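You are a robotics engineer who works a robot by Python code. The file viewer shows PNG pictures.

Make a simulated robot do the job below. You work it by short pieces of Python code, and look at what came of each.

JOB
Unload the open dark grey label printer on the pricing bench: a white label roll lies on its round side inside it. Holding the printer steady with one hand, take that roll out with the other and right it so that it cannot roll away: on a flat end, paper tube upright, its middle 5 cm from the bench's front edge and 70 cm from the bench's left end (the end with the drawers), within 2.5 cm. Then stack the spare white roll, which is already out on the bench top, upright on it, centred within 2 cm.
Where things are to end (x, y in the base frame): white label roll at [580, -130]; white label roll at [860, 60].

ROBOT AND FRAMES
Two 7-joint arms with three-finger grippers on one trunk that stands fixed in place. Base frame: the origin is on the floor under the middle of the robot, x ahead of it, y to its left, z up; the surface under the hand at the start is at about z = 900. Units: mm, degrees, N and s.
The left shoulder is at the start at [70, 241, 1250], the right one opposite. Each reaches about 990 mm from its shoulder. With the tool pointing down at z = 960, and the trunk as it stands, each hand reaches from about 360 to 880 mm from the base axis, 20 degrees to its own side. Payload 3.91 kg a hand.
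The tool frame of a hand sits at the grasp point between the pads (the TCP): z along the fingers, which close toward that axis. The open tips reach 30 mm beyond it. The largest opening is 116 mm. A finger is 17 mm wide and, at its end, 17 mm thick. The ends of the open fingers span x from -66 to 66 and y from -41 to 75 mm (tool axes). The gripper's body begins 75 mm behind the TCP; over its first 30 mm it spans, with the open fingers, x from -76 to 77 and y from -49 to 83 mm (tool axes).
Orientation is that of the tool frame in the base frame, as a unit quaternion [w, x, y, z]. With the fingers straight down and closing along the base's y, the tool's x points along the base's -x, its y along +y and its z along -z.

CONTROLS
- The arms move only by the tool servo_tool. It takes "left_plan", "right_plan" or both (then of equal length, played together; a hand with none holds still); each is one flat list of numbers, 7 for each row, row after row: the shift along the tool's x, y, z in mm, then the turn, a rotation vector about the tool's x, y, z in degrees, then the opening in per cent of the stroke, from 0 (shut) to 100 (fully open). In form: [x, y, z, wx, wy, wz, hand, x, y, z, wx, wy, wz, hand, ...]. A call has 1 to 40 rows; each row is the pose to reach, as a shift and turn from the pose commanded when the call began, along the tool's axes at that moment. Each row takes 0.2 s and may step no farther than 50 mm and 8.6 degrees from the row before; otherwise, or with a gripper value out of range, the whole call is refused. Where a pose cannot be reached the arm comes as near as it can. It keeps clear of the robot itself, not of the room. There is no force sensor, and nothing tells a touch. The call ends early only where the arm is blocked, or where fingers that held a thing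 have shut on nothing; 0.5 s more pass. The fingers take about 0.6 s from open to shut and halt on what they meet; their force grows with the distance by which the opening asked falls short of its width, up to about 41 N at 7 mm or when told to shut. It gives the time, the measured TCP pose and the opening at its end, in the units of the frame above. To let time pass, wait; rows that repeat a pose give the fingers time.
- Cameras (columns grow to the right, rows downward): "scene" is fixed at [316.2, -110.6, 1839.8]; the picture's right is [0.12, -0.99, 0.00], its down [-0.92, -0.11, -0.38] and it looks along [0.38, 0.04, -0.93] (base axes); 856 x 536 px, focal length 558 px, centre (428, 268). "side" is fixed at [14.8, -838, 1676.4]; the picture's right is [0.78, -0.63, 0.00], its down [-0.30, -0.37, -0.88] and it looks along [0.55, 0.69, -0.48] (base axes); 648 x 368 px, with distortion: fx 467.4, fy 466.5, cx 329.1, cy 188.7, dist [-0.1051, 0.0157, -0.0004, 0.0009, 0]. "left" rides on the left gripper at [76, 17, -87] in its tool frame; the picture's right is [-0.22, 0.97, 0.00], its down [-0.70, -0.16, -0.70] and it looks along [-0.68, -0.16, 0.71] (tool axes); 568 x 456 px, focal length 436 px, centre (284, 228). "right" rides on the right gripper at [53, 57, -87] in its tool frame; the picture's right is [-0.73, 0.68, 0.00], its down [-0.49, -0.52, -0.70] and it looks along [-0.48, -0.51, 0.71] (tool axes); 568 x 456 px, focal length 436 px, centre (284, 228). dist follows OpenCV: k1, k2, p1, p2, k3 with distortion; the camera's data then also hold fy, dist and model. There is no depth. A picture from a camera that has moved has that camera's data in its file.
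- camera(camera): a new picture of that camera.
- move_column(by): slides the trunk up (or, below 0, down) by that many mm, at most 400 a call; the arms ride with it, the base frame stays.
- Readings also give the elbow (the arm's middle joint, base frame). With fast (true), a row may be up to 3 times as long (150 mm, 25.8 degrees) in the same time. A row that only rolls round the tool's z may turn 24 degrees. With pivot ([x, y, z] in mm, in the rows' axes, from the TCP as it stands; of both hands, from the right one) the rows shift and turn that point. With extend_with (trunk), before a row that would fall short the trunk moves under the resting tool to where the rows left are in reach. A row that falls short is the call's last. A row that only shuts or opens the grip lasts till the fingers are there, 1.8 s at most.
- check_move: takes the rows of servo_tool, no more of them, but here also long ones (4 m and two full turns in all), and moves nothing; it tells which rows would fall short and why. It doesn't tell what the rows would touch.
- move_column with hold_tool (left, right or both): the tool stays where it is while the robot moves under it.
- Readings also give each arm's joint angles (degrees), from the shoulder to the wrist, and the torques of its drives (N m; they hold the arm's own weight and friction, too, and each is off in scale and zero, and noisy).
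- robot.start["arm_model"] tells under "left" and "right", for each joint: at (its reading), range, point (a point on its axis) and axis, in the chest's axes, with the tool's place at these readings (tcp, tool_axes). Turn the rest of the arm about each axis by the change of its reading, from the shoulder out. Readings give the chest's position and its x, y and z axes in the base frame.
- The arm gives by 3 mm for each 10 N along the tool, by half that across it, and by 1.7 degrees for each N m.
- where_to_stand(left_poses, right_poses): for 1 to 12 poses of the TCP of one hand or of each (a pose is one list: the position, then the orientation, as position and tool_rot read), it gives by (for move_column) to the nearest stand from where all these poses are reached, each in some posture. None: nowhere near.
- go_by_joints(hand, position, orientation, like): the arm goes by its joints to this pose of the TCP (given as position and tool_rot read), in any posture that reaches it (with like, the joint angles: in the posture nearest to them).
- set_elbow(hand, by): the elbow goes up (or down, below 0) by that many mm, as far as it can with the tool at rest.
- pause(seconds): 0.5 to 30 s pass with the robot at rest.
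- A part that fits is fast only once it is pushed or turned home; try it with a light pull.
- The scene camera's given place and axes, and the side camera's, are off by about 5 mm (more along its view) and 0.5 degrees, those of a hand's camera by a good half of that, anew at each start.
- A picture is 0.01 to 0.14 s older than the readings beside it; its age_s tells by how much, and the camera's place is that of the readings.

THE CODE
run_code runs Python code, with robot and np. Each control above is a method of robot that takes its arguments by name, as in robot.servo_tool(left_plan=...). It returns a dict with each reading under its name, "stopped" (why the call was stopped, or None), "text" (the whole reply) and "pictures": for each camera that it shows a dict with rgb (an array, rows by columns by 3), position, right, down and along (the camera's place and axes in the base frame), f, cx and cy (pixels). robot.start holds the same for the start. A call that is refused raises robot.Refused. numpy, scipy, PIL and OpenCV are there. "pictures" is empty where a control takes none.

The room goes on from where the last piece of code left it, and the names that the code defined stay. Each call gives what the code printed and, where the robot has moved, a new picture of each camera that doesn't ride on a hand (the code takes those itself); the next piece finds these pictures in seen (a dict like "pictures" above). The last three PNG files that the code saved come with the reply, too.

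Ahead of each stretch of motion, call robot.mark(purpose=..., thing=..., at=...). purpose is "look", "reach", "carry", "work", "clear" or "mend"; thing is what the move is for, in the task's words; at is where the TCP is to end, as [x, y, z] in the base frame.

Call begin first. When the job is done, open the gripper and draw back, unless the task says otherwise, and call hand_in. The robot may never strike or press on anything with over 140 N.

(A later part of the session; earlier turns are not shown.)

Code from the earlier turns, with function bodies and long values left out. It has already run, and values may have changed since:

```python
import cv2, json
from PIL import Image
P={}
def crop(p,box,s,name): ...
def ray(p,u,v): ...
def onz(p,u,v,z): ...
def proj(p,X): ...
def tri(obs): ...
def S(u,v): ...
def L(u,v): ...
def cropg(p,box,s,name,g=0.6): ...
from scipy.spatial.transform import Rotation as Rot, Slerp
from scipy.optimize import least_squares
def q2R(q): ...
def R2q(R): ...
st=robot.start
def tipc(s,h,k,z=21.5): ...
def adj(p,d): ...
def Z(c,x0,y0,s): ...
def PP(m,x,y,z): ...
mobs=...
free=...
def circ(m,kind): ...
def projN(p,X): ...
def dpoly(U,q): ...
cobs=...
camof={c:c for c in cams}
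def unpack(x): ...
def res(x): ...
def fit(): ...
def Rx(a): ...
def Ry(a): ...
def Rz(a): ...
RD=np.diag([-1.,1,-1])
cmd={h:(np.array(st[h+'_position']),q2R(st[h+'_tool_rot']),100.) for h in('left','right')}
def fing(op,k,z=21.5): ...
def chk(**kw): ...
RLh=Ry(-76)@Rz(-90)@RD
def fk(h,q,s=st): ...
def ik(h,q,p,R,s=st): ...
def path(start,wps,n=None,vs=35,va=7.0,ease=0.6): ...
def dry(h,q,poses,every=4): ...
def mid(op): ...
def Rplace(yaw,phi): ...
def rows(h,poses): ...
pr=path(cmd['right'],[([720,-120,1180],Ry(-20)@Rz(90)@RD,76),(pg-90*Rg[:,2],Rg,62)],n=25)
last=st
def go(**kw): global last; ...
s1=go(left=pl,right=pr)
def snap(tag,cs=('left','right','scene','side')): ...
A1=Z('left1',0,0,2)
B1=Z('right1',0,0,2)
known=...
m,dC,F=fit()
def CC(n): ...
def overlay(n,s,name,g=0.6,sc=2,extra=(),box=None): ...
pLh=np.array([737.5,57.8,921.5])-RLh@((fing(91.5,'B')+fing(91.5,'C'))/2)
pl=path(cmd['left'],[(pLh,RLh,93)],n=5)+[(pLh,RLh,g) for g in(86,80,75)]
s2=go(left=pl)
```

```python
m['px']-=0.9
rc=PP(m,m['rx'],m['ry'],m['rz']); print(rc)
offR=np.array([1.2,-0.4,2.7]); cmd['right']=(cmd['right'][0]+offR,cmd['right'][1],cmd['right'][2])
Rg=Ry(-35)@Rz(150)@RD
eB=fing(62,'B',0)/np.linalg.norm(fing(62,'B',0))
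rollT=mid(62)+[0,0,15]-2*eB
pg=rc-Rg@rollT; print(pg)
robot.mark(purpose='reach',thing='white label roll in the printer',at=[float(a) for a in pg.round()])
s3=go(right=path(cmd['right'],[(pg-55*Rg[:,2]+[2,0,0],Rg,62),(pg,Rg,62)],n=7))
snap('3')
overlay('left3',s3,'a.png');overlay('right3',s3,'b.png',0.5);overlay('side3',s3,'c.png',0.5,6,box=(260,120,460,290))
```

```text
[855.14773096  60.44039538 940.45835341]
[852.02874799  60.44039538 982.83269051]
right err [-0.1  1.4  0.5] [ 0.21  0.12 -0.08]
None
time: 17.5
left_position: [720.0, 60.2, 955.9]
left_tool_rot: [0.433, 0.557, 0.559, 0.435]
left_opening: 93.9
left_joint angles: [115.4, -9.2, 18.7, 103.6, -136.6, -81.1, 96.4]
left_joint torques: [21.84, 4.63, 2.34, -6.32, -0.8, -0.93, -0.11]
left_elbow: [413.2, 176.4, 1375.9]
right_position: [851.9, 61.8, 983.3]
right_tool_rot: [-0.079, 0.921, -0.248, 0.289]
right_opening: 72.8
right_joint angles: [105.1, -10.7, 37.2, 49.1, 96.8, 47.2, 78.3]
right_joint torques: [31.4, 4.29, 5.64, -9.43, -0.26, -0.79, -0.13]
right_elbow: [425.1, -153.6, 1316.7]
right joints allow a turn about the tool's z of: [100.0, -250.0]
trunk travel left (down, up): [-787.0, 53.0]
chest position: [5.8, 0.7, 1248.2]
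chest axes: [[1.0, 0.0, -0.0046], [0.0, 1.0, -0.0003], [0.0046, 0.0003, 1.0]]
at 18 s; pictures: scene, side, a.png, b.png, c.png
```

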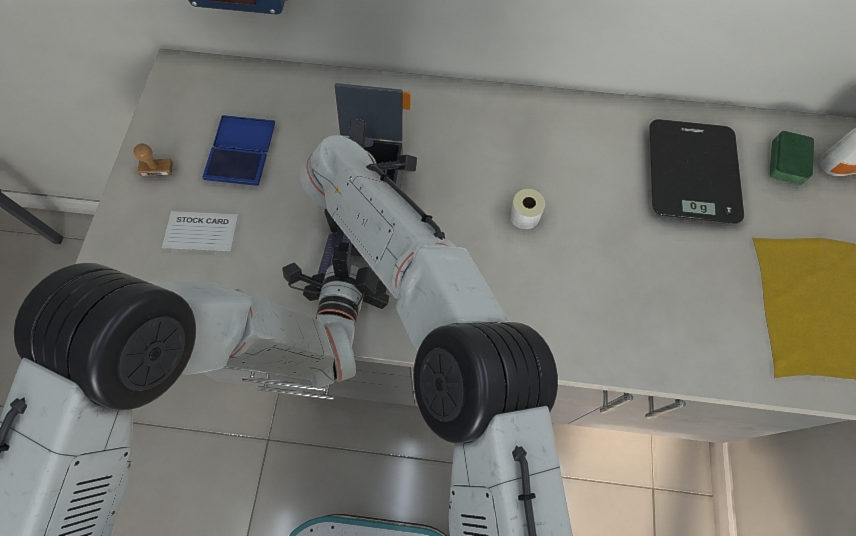

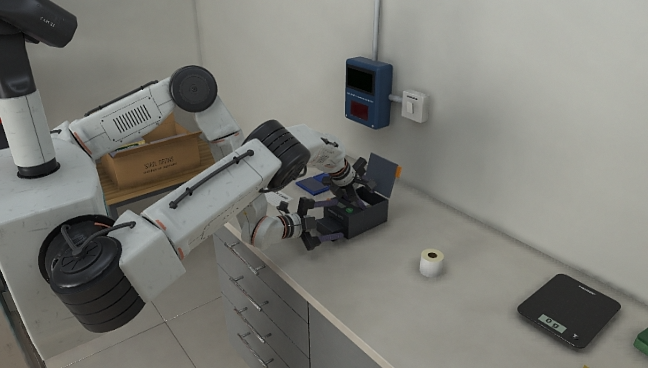

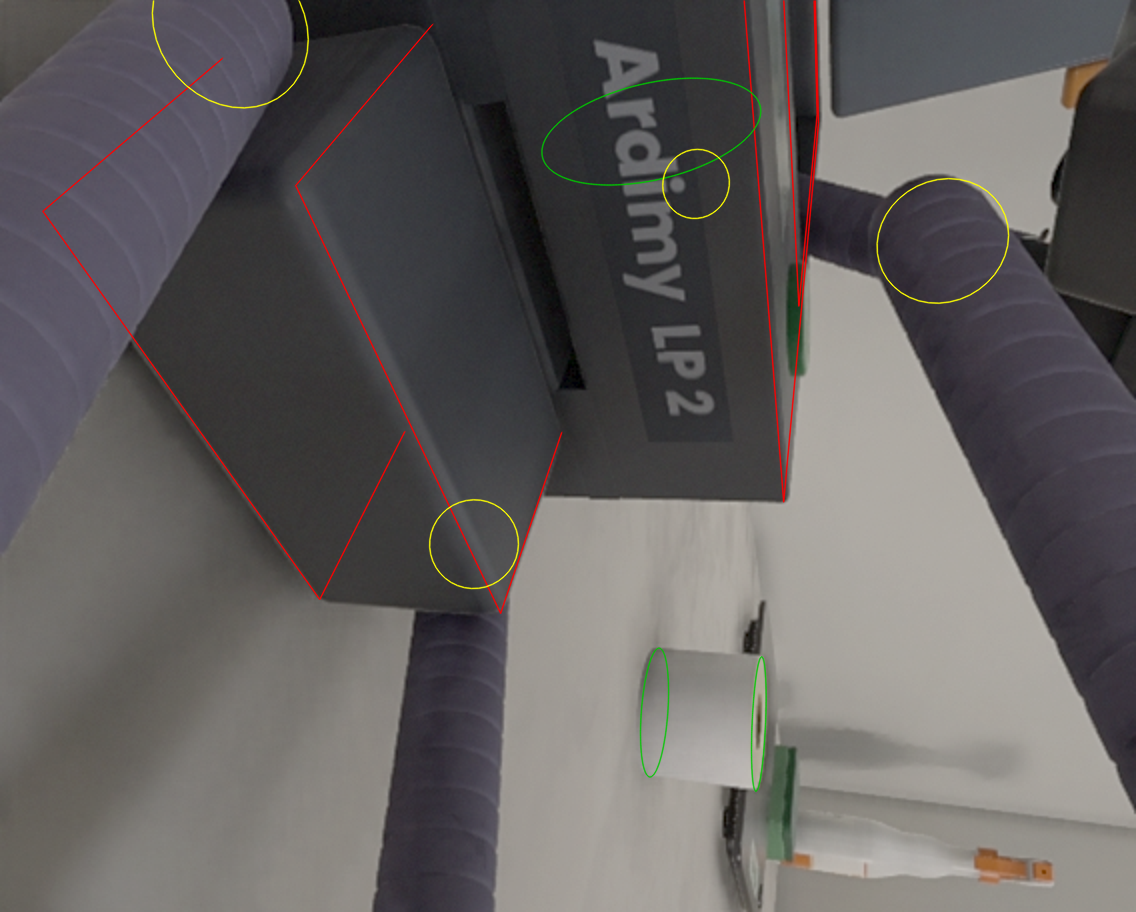

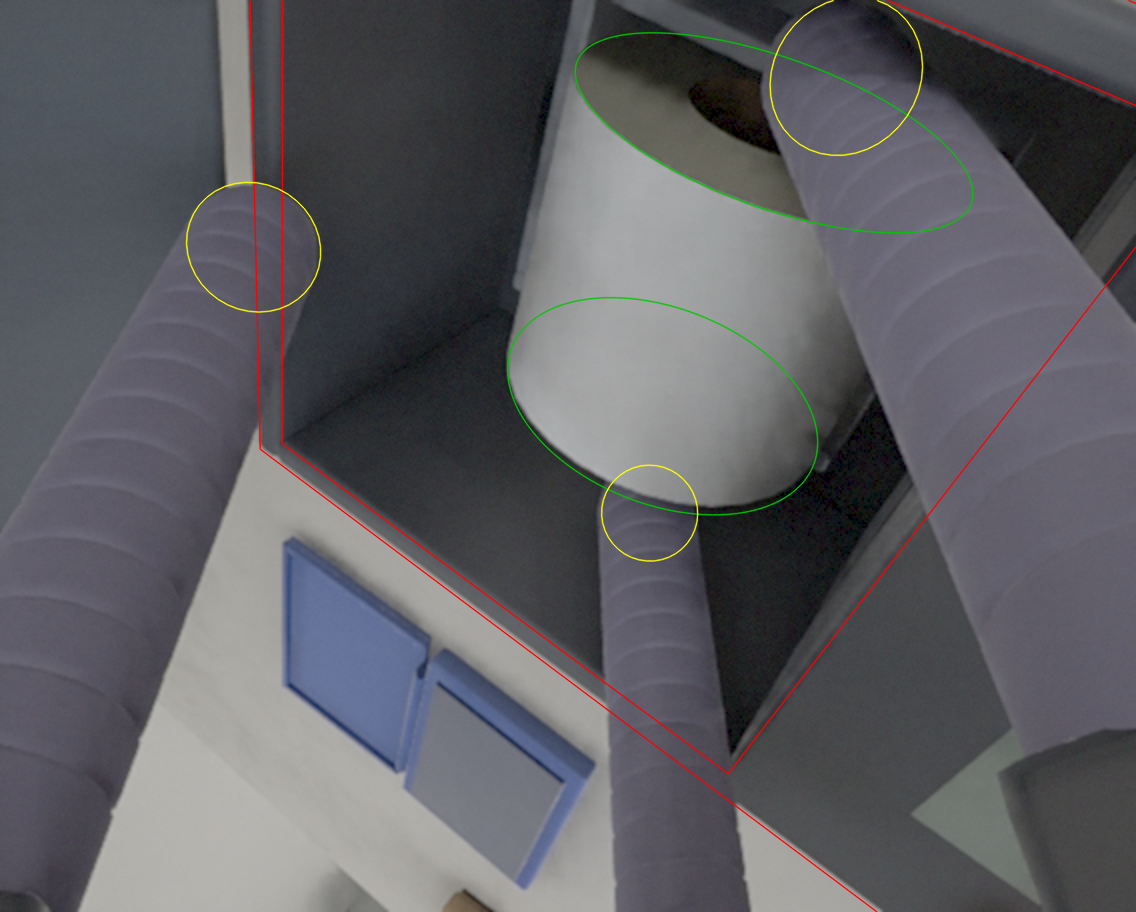

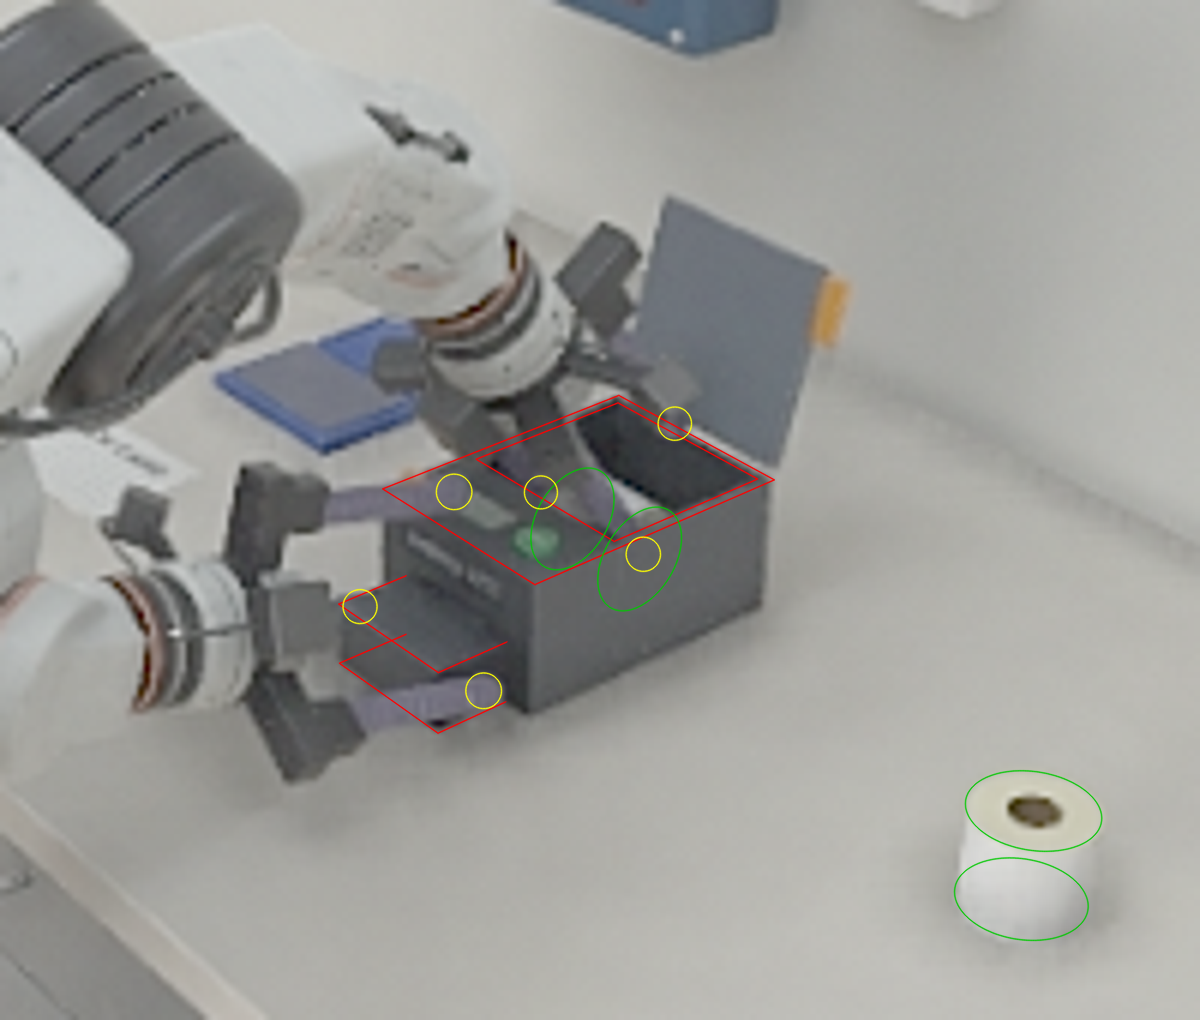

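```python
pg2=pg+[0,-0.7,0]
s4=go(right=[(pg2,Rg,56),(pg2,Rg,44)])
snap('4',('right',))
overlay('right4',s4,'a.png',0.5)
if 56<s4['right_opening']<66:
    up=pg2+[-6,0,85]
    robot.mark(purpose='carry',thing='white label roll from the printer',at=[float(a) for a in up.round()])
    s5=go(right=path(cmd['right'],[(pg2+[-1,0,30],Rg,44),(up,Rg,44)],n=7))
    snap('5')
    overlay('right5',s5,'b.png',0.5);overlay('left5',s5,'c.png')
```

```text
right err [-0.   1.3 -1.1] [ 0.2  -0.26  0.01]
None
time: 21.5
left_position: [720.1, 60.0, 955.8]
left_tool_rot: [0.435, 0.557, 0.559, 0.433]
left_opening: 93.9
left_joint angles: [115.4, -9.1, 18.6, 103.6, -136.9, -81.1, 96.5]
left_joint torques: [21.72, 4.73, 1.82, -6.6, -0.1, -1.18, 0.0]
left_elbow: [413.2, 176.4, 1375.9]
right_position: [852.0, 61.0, 981.7]
right_tool_rot: [-0.08, 0.92, -0.247, 0.292]
right_opening: 59.1
right_joint angles: [105.4, -10.6, 36.9, 49.7, 96.3, 46.6, 79.4]
right_joint torques: [30.39, 3.28, 5.51, -8.69, -0.13, -0.6, -0.09]
right_elbow: [423.5, -153.3, 1319.8]
right joints allow a turn about the tool's z of: [100.0, -250.0]
trunk travel left (down, up): [-787.0, 53.0]
chest position: [5.9, 0.6, 1248.2]
chest axes: [[1.0, 0.0, -0.0047], [0.0, 1.0, -0.0003], [0.0047, 0.0003, 1.0]]
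right err [-2.1  0.7 -0.4] [ 0.33 -0.15  0.08]
None
time: 23.6
left_position: [720.2, 60.0, 955.9]
left_tool_rot: [0.434, 0.558, 0.559, 0.433]
left_opening: 93.9
left_joint angles: [115.4, -9.1, 18.6, 103.6, -136.9, -80.9, 96.4]
left_joint torques: [21.98, 5.32, 2.0, -6.17, -0.28, -1.17, 0.09]
left_elbow: [408.8, 172.9, 1378.5]
right_position: [843.9, 60.4, 1067.4]
right_tool_rot: [-0.081, 0.921, -0.247, 0.291]
right_opening: 59.1
right_joint angles: [114.1, -8.7, 39.1, 54.3, 99.9, 51.3, 74.9]
right_joint torques: [30.41, 5.45, 6.13, -10.56, -0.24, -0.71, -0.19]
right_elbow: [410.4, -165.7, 1376.6]
right joints allow a turn about the tool's z of: [100.0, -240.0]
trunk travel left (down, up): [-787.0, 53.0]
chest position: [5.8, 0.3, 1248.4]
chest axes: [[1.0, 0.0, -0.0047], [0.0, 1.0, -0.0002], [0.0047, 0.0002, 1.0]]
at 24 s; pictures: scene, side, a.png, b.png, c.png
```

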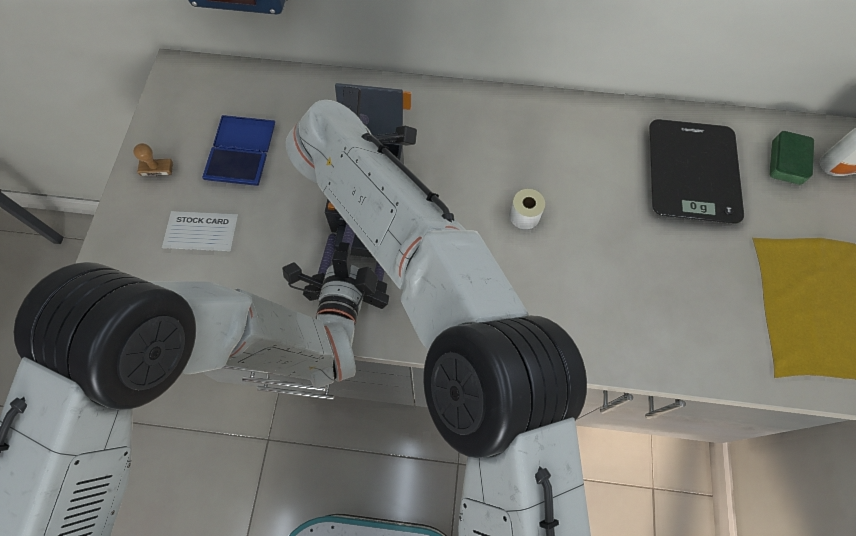

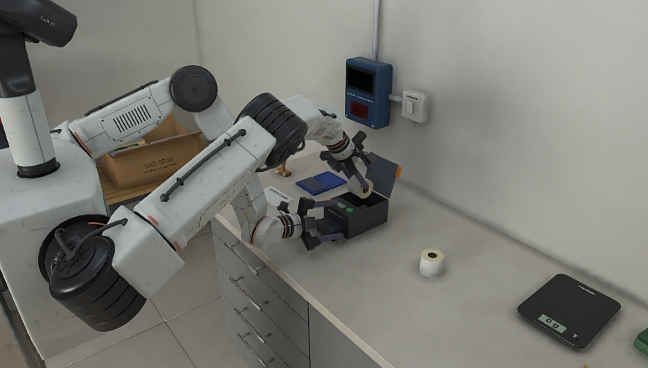

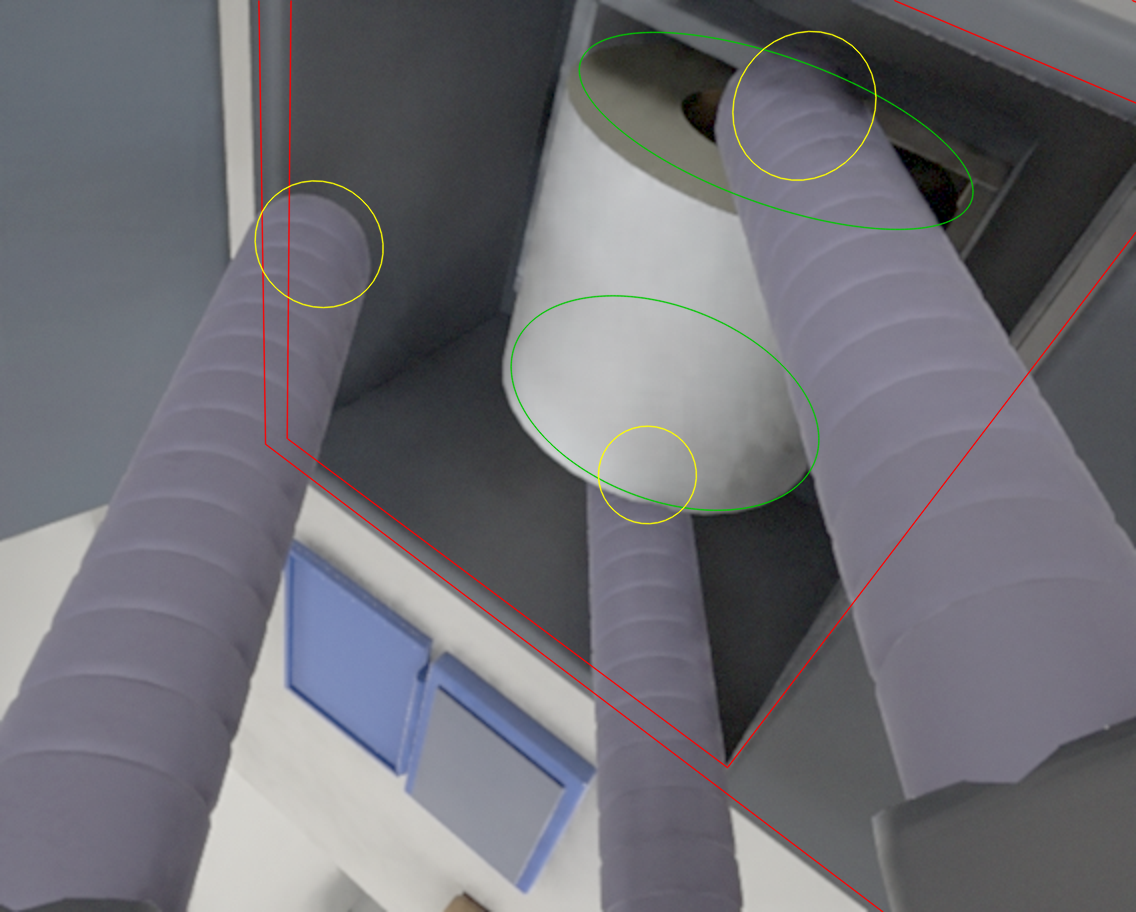

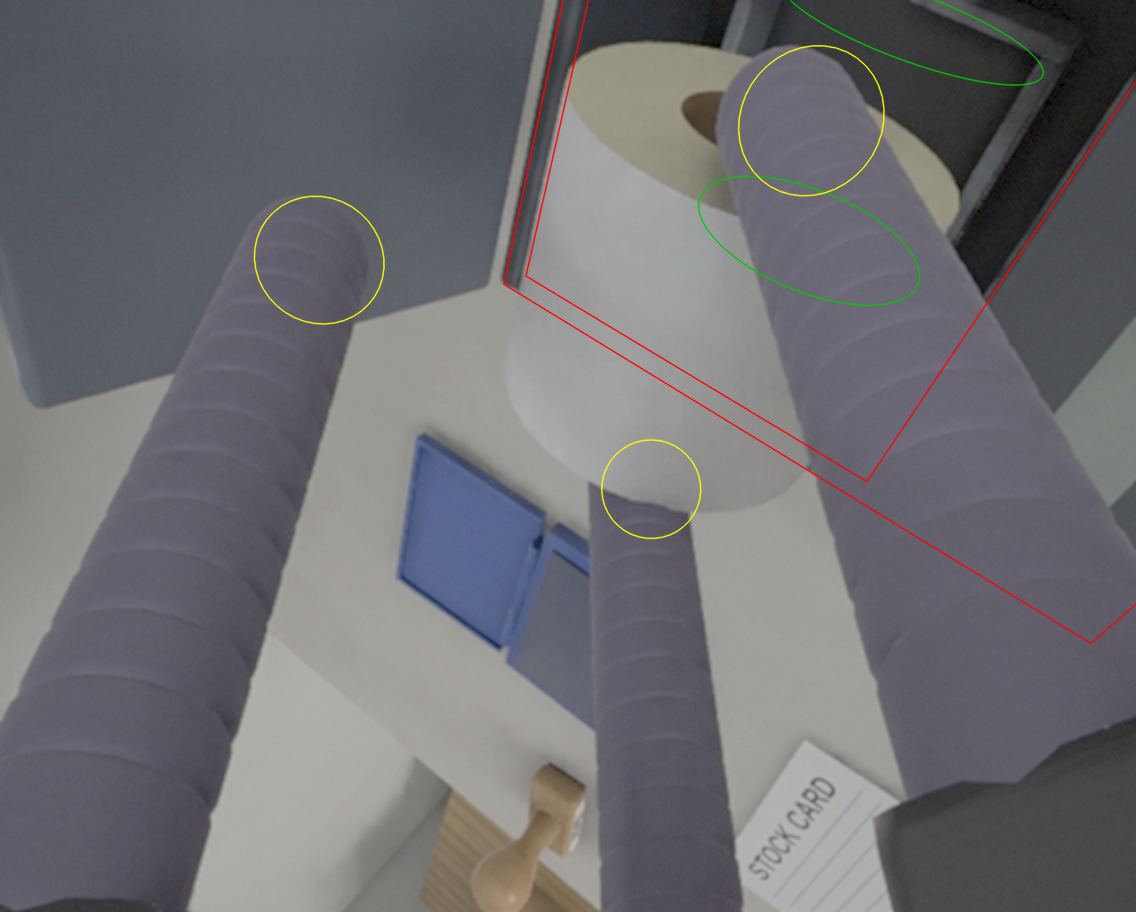

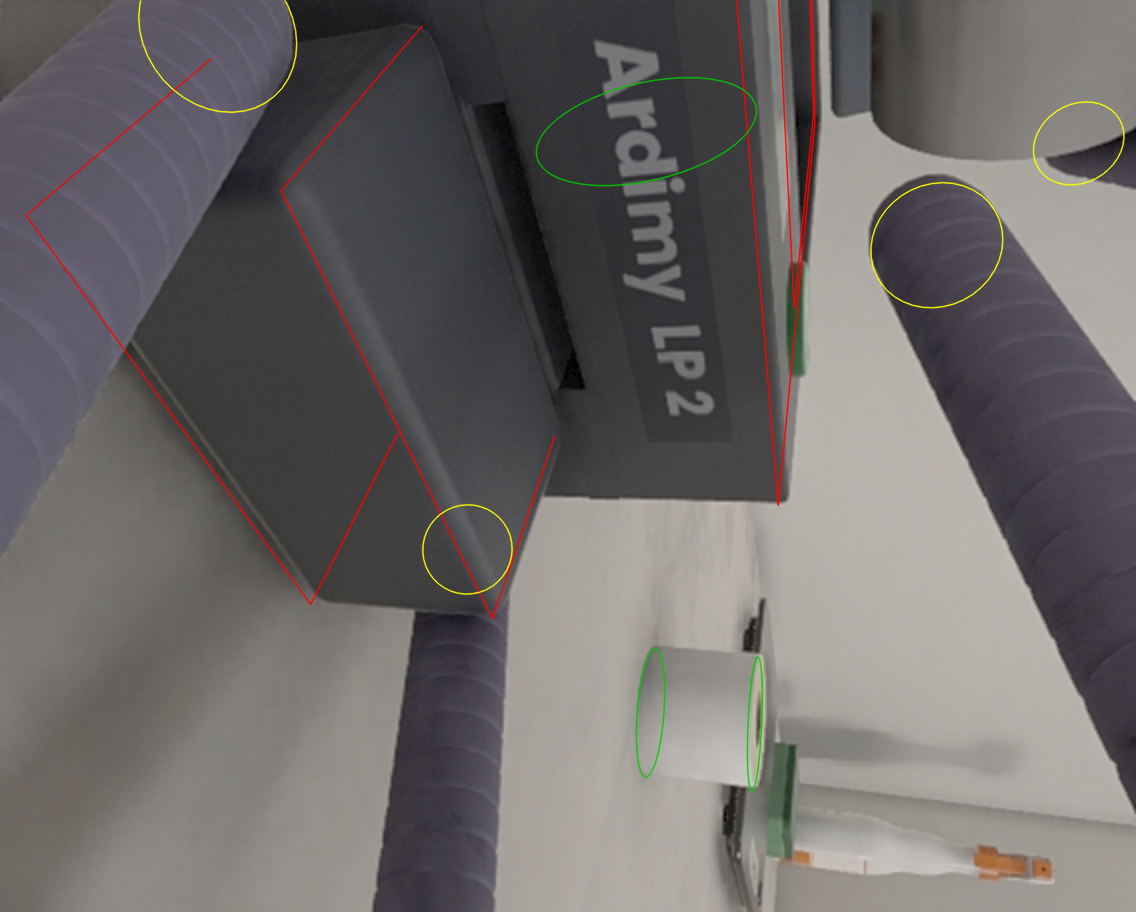

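```python
def mount(n,s,h):
    p=P[n]; R=q2R(s[h+'_tool_rot']); q=dict(p); q['position']=R.T@(p['position']-s[h+'_position'])
    for k in('right','down','along'): q[k]=R.T@p[k]
    return q
M0=mount('right',st,'right')
for n,s in(('right',st),('right1',s1),('right3',s3),('right4',s4),('right5',s5)): q=mount(n,s,'right'); print(q['position'].round(1),q['along'].round(3))
E={59.1:{'B':[(250,222),(175,375),(75,570),(5,712),(366,270),(352,330),(270,630),(210,810),(305,196),(345,210)],'A':[(716,130),(738,215),(810,470),(900,780),(850,75),(950,235),(1055,415),(790,46),(740,65)],'C':[(589,490),(602,900),(690,515),(741,900)]},
72.8:{'B':[(155,280),(0,530),(312,275),(190,610),(110,815),(250,184)],'A':[(767,100),(850,315),(925,510),(1030,745),(955,90),(1035,195),(1110,285),(835,1)],'C':[(600,520),(613,900),(692,500),(748,900),(645,464)]},
116.:{'B':[(80,150),(155,220),(0,480),(0,225)],'C':[(670,536),(629,580),(715,570),(650,900),(763,900)]}}
def capd(o,d,op,k,zt):
    c=np.array([fing(op,k,z) for z in np.linspace(-55,zt,160)])-o
    return np.linalg.norm(c-np.outer(c@d,d),axis=1).min()
def rs(x):
    p=adj(M0,x[:6]); r=list(x[:6]/[3,3,5,.3,.3,.3]*0.25)+[(x[6]-8.5)*.5,(x[7]-21.5)*.25,x[8]*.25]
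    for op,dd in E.items():
        for k,o in dd.items():
            for u,v in o: r.append(capd(*ray(p,u/2,v/2),op+x[8],k,x[7])-x[6])
    return np.array(r)
s=least_squares(rs,np.r_[np.zeros(6),8.5,21.5,0],diff_step=1e-4); print(s.x.round(2),s.fun.std()); MR=adj(M0,s.x[:6])
eU=fing(62,'A')-fing(62,'C'); eU/=np.linalg.norm(eU); ez=np.array([0,0,1.])
tt=np.linspace(0,2*np.pi,240)
def rim(c,R): return c+R*(np.outer(np.cos(tt),eB)+np.outer(np.sin(tt),ez))
top=[(566,78),(590,50),(650,41),(720,47),(600,135),(660,180),(735,214),(880,112),(935,160),(960,205)]
bot=[(505,380),(530,435),(588,482),(650,506),(710,512),(770,498),(805,470)]
def rs2(x):
    c=x[:3]; r=[(c-mid(59.1))@eU*3,(x[4]-49.6)*2]
    for o,sg in((top,1),(bot,-1)):
        U=projN(MR,rim(c+sg*x[4]/2*eU,x[3])); r+=[dpoly(U,np.array(a)/2) for a in o]
    return np.array(r)
s=least_squares(rs2,np.r_[rollT,29,50]); print(s.x.round(1),s.fun.round(1)); rT=s.x[:3]; RR_,LL_=s.x[3:]
d=rT-mid(59.1); print('roll centre from pair: toward B %.1f, up %.1f, ahead %.1f'%(d@eB,d@eU,d@ez))
```

```text
[ 53.3  56.4 -88.5] [-0.478 -0.512  0.714]
[ 52.   58.3 -87.1] [-0.477 -0.513  0.714]
[ 52.9  58.  -87.1] [-0.478 -0.514  0.712]
[ 53.3  56.7 -90.1] [-0.476 -0.513  0.715]
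[ 54.1  57.  -87.3] [-0.476 -0.514  0.714]
[-0.58 -2.    8.44  0.   -0.02 -0.07  8.36 23.56 -0.2 ] 0.34610737882863973
[-18.8  11.   39.9  28.9  50.1] [ 0.5  1.  -0.2 -0.3  0.  -1.2  1.1 -0.1 -0.1 -0.   1.7 -0.6  0.8 -0.5 -0.8 -0.5  0.3  0.9 -0.6]
roll centre from pair: toward B -2.8, up 0.2, ahead 18.4
at 24 s; pictures: none, as the robot has not moved
```

```python
rT=mid(59.1)+16*ez-1.5*eB; ZB=901.5
farT=rT+29*ez-25*eU
yaw=30; Rp=Rplace(yaw,32); hd=np.array([np.cos(np.radians(yaw)),np.sin(np.radians(yaw)),0])
tgt=np.array([582,-131,ZB])
pp=tgt+29*hd-Rp@farT; print(pp,'low tip',pp+Rp@fing(59.1,'C'),pp+Rp@fing(74,'C'))
def balls(h,p,R,op):
    B=[]
    for k in 'ABC':
        B+=[(fing(op,k,z),8.5) for z in np.linspace(-55,21.5,8)]+[(fing(op,k,-65),16)]+[(fing(o,k,-84),15) for o in(60,85,110,132)]
    B+=[(np.array([0,0,z]),40) for z in(-80,-110,-140,-170)]+[(np.array([0,0,-225.]),75)]
    B+=[(np.array([76,17,-87.] if h=='left' else [53,57,-87.]),20)]
    return np.array([p+R@b[0] for b in B]),np.array([b[1] for b in B])
BL=balls('left',np.array(last['left_position']),RLh,94)
hov=pp+[0,0,22]
pc=path(cmd['right'],[([775,-70,1085],Rz(12)@Ry(-38)@Rz(172)@RD,44),([620,-120,1045],Rz(27)@Ry(-54)@Rz(228)@RD,44),(hov,Rp,44)])
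for p,R,g in pc:
    X,r_=balls('right',p,R,59)
    print(p.round(),'hands',(np.linalg.norm(X[:,None]-BL[0],axis=2)-r_[:,None]-BL[1]).min().round(),'low',(X[:,2]-r_).min().round(),'roll',(p+R@rT).round())
q=dry('right',last['right_joint angles'],pc,3)
r=chk(right=pc+[(pp,Rp,44),(pp-35*hd,Rp,64),(pp-35*hd+[0,0,80],Rp,64)])
```

```text
[ 559.48565087 -120.29843698  957.94083348] low tip [ 569.66585056 -136.38907369  918.60246233] [ 568.56742667 -141.32450853  913.13094993]
[ 840.   46. 1070.] hands 72.0 low 1033.0 roll [ 845.   45. 1028.]
[ 828.   18. 1075.] hands 61.0 low 1036.0 roll [ 834.   16. 1032.]
[ 813.  -15. 1079.] hands 63.0 low 1039.0 roll [ 820.  -18. 1037.]
[ 798.  -43. 1083.] hands 73.0 low 1041.0 roll [ 806.  -47. 1041.]
[ 783.  -63. 1085.] hands 88.0 low 1042.0 roll [ 792.  -68. 1043.]
[ 768.  -74. 1085.] hands 100.0 low 1040.0 roll [ 779.  -81. 1044.]
[ 754.  -83. 1084.] hands 113.0 low 1038.0 roll [ 767.  -90. 1044.]
[ 739.  -90. 1083.] hands 123.0 low 1035.0 roll [ 755.  -99. 1044.]
[ 725.  -97. 1080.] hands 124.0 low 1031.0 roll [ 744. -106. 1043.]
[ 711. -103. 1077.] hands 127.0 low 1027.0 roll [ 732. -113. 1041.]
[ 697. -108. 1073.] hands 122.0 low 1022.0 roll [ 720. -118. 1039.]
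[ 682. -113. 1069.] hands 117.0 low 1017.0 roll [ 708. -122. 1036.]
[ 666. -116. 1063.] hands 113.0 low 1012.0 roll [ 695. -125. 1033.]
[ 649. -118. 1057.] hands 104.0 low 1006.0 roll [ 680. -126. 1028.]
[ 631. -120. 1050.] hands 91.0 low 999.0 roll [ 664. -126. 1023.]
[ 612. -120. 1040.] hands 80.0 low 990.0 roll [ 647. -125. 1016.]
[ 589. -120. 1017.] hands 68.0 low 967.0 roll [ 625. -124.  994.]
[ 569. -120.  992.] hands 65.0 low 944.0 roll [ 607. -123.  971.]
[ 559. -120.  980.] hands 68.0 low 932.0 roll [ 597. -122.  960.]
0 [ 840.   46. 1070.] [115.  -7.  39.  57.  99.  50.  73.] 0.0 elb [ 413. -177. 1381.] wr [ 710.   44. 1254.]
3 [ 798.  -43. 1083.] [126.   8.  36.  81.  93.  37.  67.] 0.0 elb [ 387. -271. 1444.] wr [ 663.  -62. 1262.]
6 [ 754.  -83. 1084.] [133.  13.  30.  97.  80.  26.  66.] 0.0 elb [ 356. -309. 1480.] wr [ 610. -115. 1254.]
9 [ 711. -103. 1077.] [137.  18.  27. 109.  45.  25.  79.] 0.0 elb [ 335. -344. 1491.] wr [ 555. -149. 1232.]
12 [ 666. -116. 1063.] [137.  27.  27. 120.  18.  30.  75.] 0.0 elb [ 323. -398. 1475.] wr [ 503. -180. 1205.]
15 [ 612. -120. 1040.] [136.  34.  24. 129.  -4.  36.  67.] 0.0 elb [ 313. -436. 1455.] wr [ 449. -204. 1170.]
18 [ 559. -120.  980.] [126.  37.  22. 134. -26.  50.  59.] 0.0 elb [ 335. -454. 1404.] wr [ 394. -216. 1099.]
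every row is in reach
at 26 s; pictures: scene, side
```

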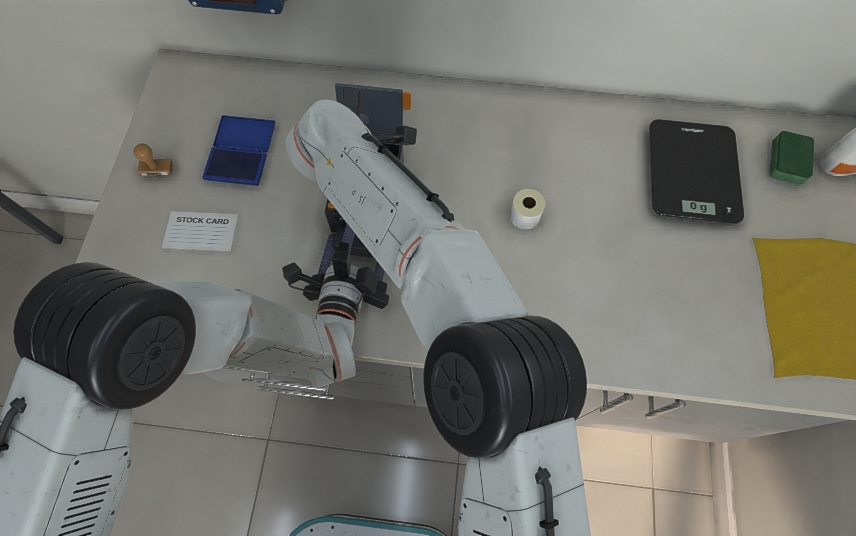

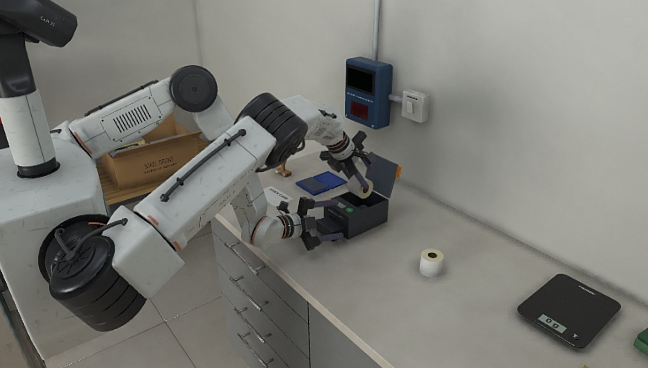

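```python
hov=pp+[0,0,14]
pc=path(cmd['right'],[([775,-70,1085],Rz(12)@Ry(-38)@Rz(172)@RD,44),([610,-120,1035],Rz(28)@Ry(-55)@Rz(231)@RD,44),(hov,Rp,44)])
robot.mark(purpose='carry',thing='white label roll from the printer',at=[float(a) for a in pp.round()])
s6=go(right=pc)
snap('6')
def rollw(s):
    R=q2R(s['right_tool_rot']); p=np.array(s['right_position'])
    return [rim(rT+sg*25*eU,29)@R.T+p for sg in(1,-1)]
edge=np.array([[530,y,ZB] for y in np.linspace(-150,300,20)])
overlay('right6',s6,'a.png',0.7,extra=rollw(s6)+[edge]);overlay('side6',s6,'b.png',0.7,6,extra=rollw(s6)+[edge],box=(230,190,430,350));overlay('scene6',s6,'c.png',0.7,6,extra=rollw(s6)+[edge],box=(360,260,560,420))
```

```text
right err [196.9  38.8 111.7] [ 37.73  31.64 -55.34]
stopped in row 7 (right hand): the held thing left the tool; the commanded pose is now the measured one
time: 28.6
left_position: [720.2, 59.7, 955.9]
left_tool_rot: [0.433, 0.557, 0.56, 0.433]
left_opening: 93.9
left_joint angles: [115.5, -9.1, 18.6, 103.6, -136.8, -80.8, 96.4]
left_joint torques: [21.48, 4.19, 3.52, -6.55, -0.5, -0.96, -0.03]
left_elbow: [408.8, 172.9, 1378.5]
right_position: [756.4, -81.5, 1083.6]
right_tool_rot: [-0.038, 0.931, 0.104, 0.348]
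right_opening: 51.9
right_joint angles: [133.8, 13.1, 30.4, 97.1, 79.3, 26.5, 67.5]
right_joint torques: [25.13, 2.14, 7.87, -8.45, -0.04, -0.48, -0.19]
right_elbow: [351.2, -311.1, 1479.7]
right joints allow a turn about the tool's z of: [180.0, -240.0]
trunk travel left (down, up): [-786.0, 54.0]
chest position: [6.4, -0.8, 1249.2]
chest axes: [[1.0, -0.0002, -0.0045], [0.0002, 1.0, 0.0005], [0.0045, -0.0005, 1.0]]
stopped in row 7 (right hand): the held thing left the tool; the commanded pose is now the measured one
at 29 s; pictures: scene, side, a.png, b.png, c.png
```

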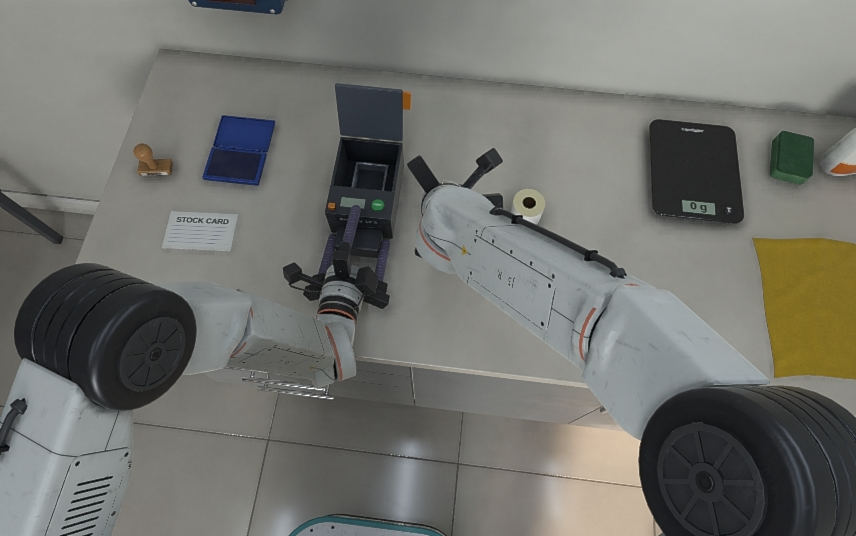

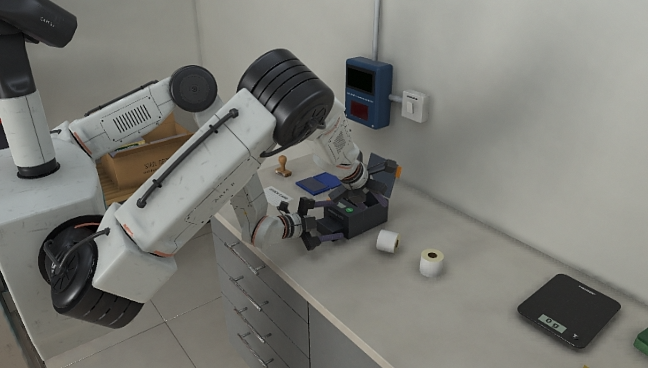

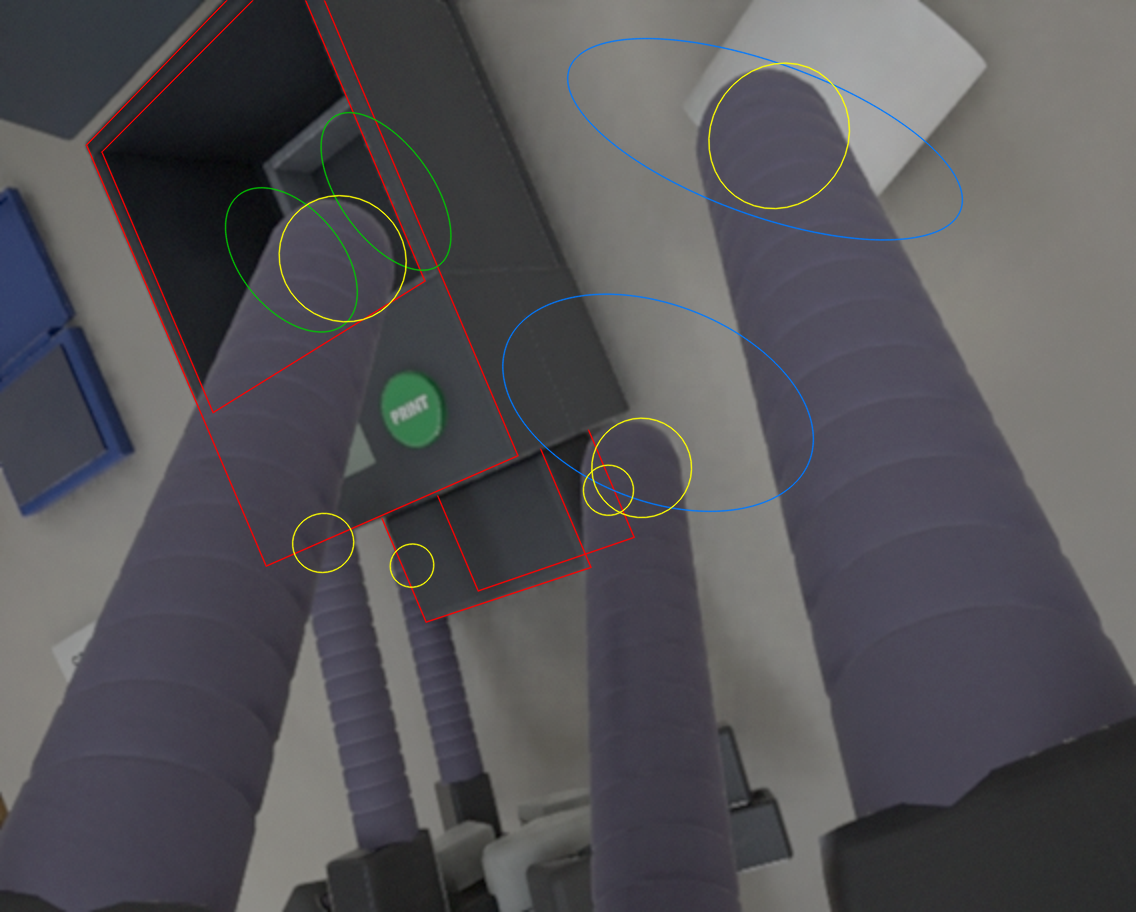

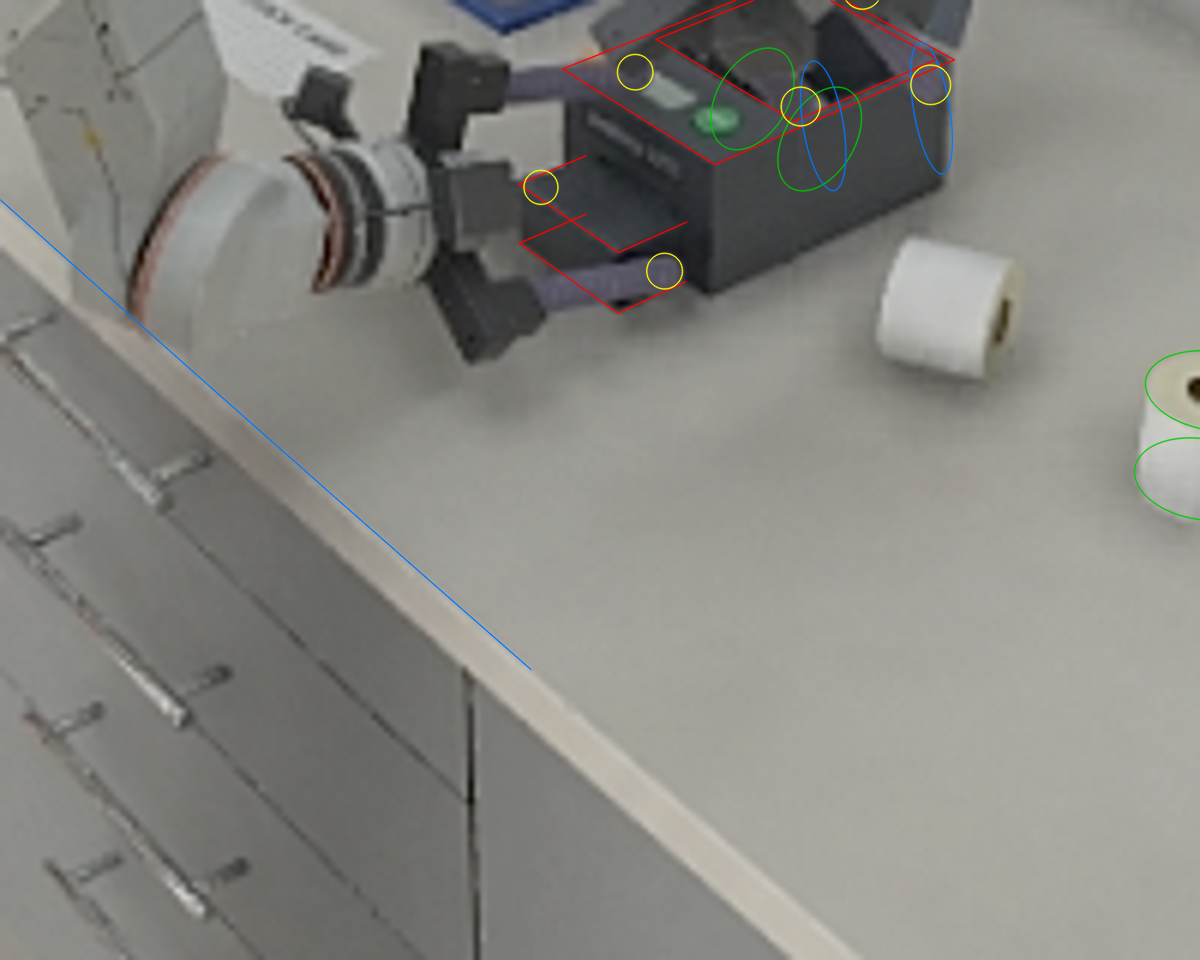

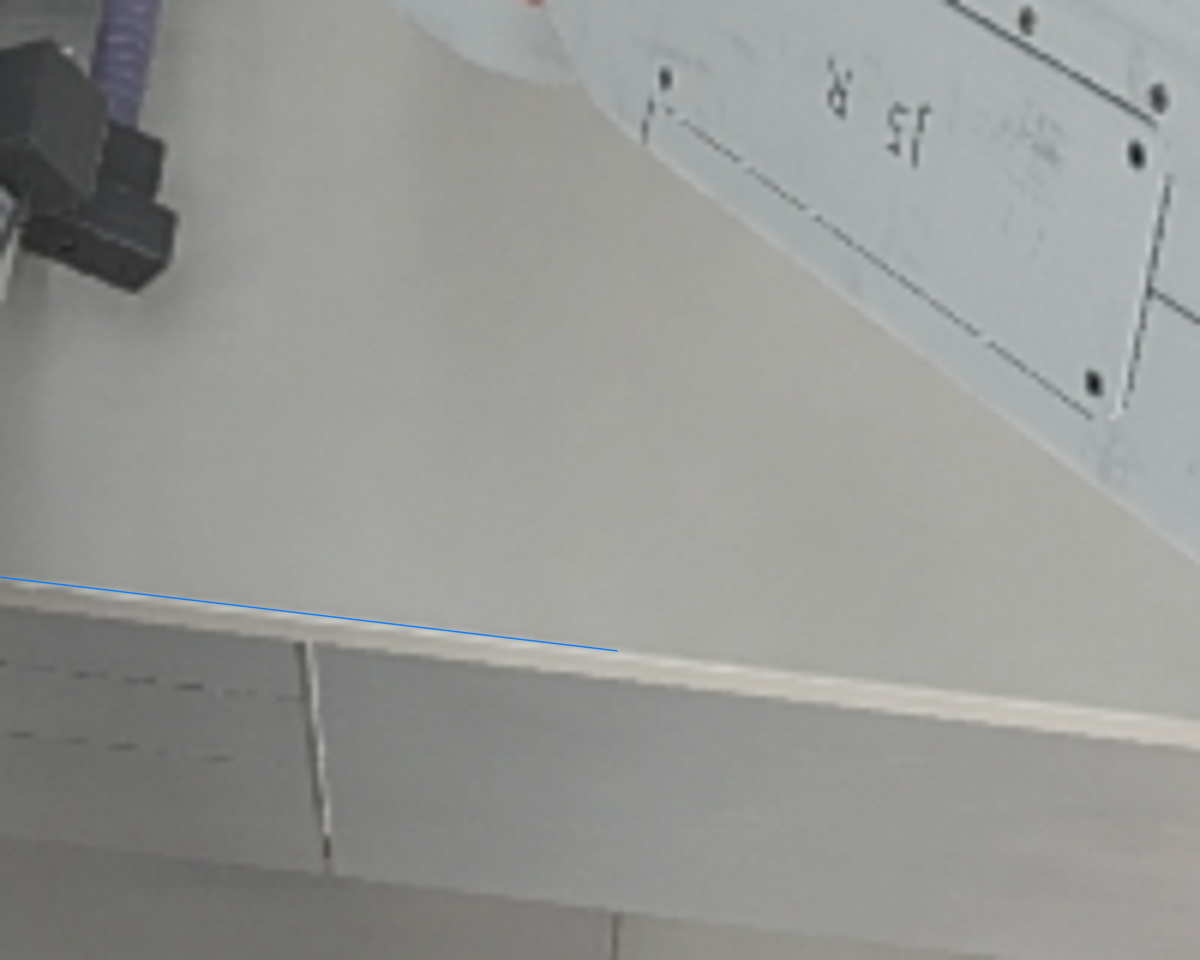

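```python
cmd['right']=(np.array(s6['right_position']),q2R(s6['right_tool_rot']),44.)
cmd['left']=(np.array(s6['left_position']),q2R(s6['left_tool_rot']),75.)
snap('7')
print(np.abs(P['side7']['rgb'].astype(int)-P['side6']['rgb'])[225:260,370:405].mean())
cropg(P['side7'],(340,200,460,290),10,'a.png',0.8);cropg(P['left7'],(0,0,568,456),2,'b.png',0.7);cropg(P['right7'],(0,0,568,456),2,'c.png',0.7)
```

```text
0.8778231292517007
at 32 s; pictures: a.png, b.png, c.png
```

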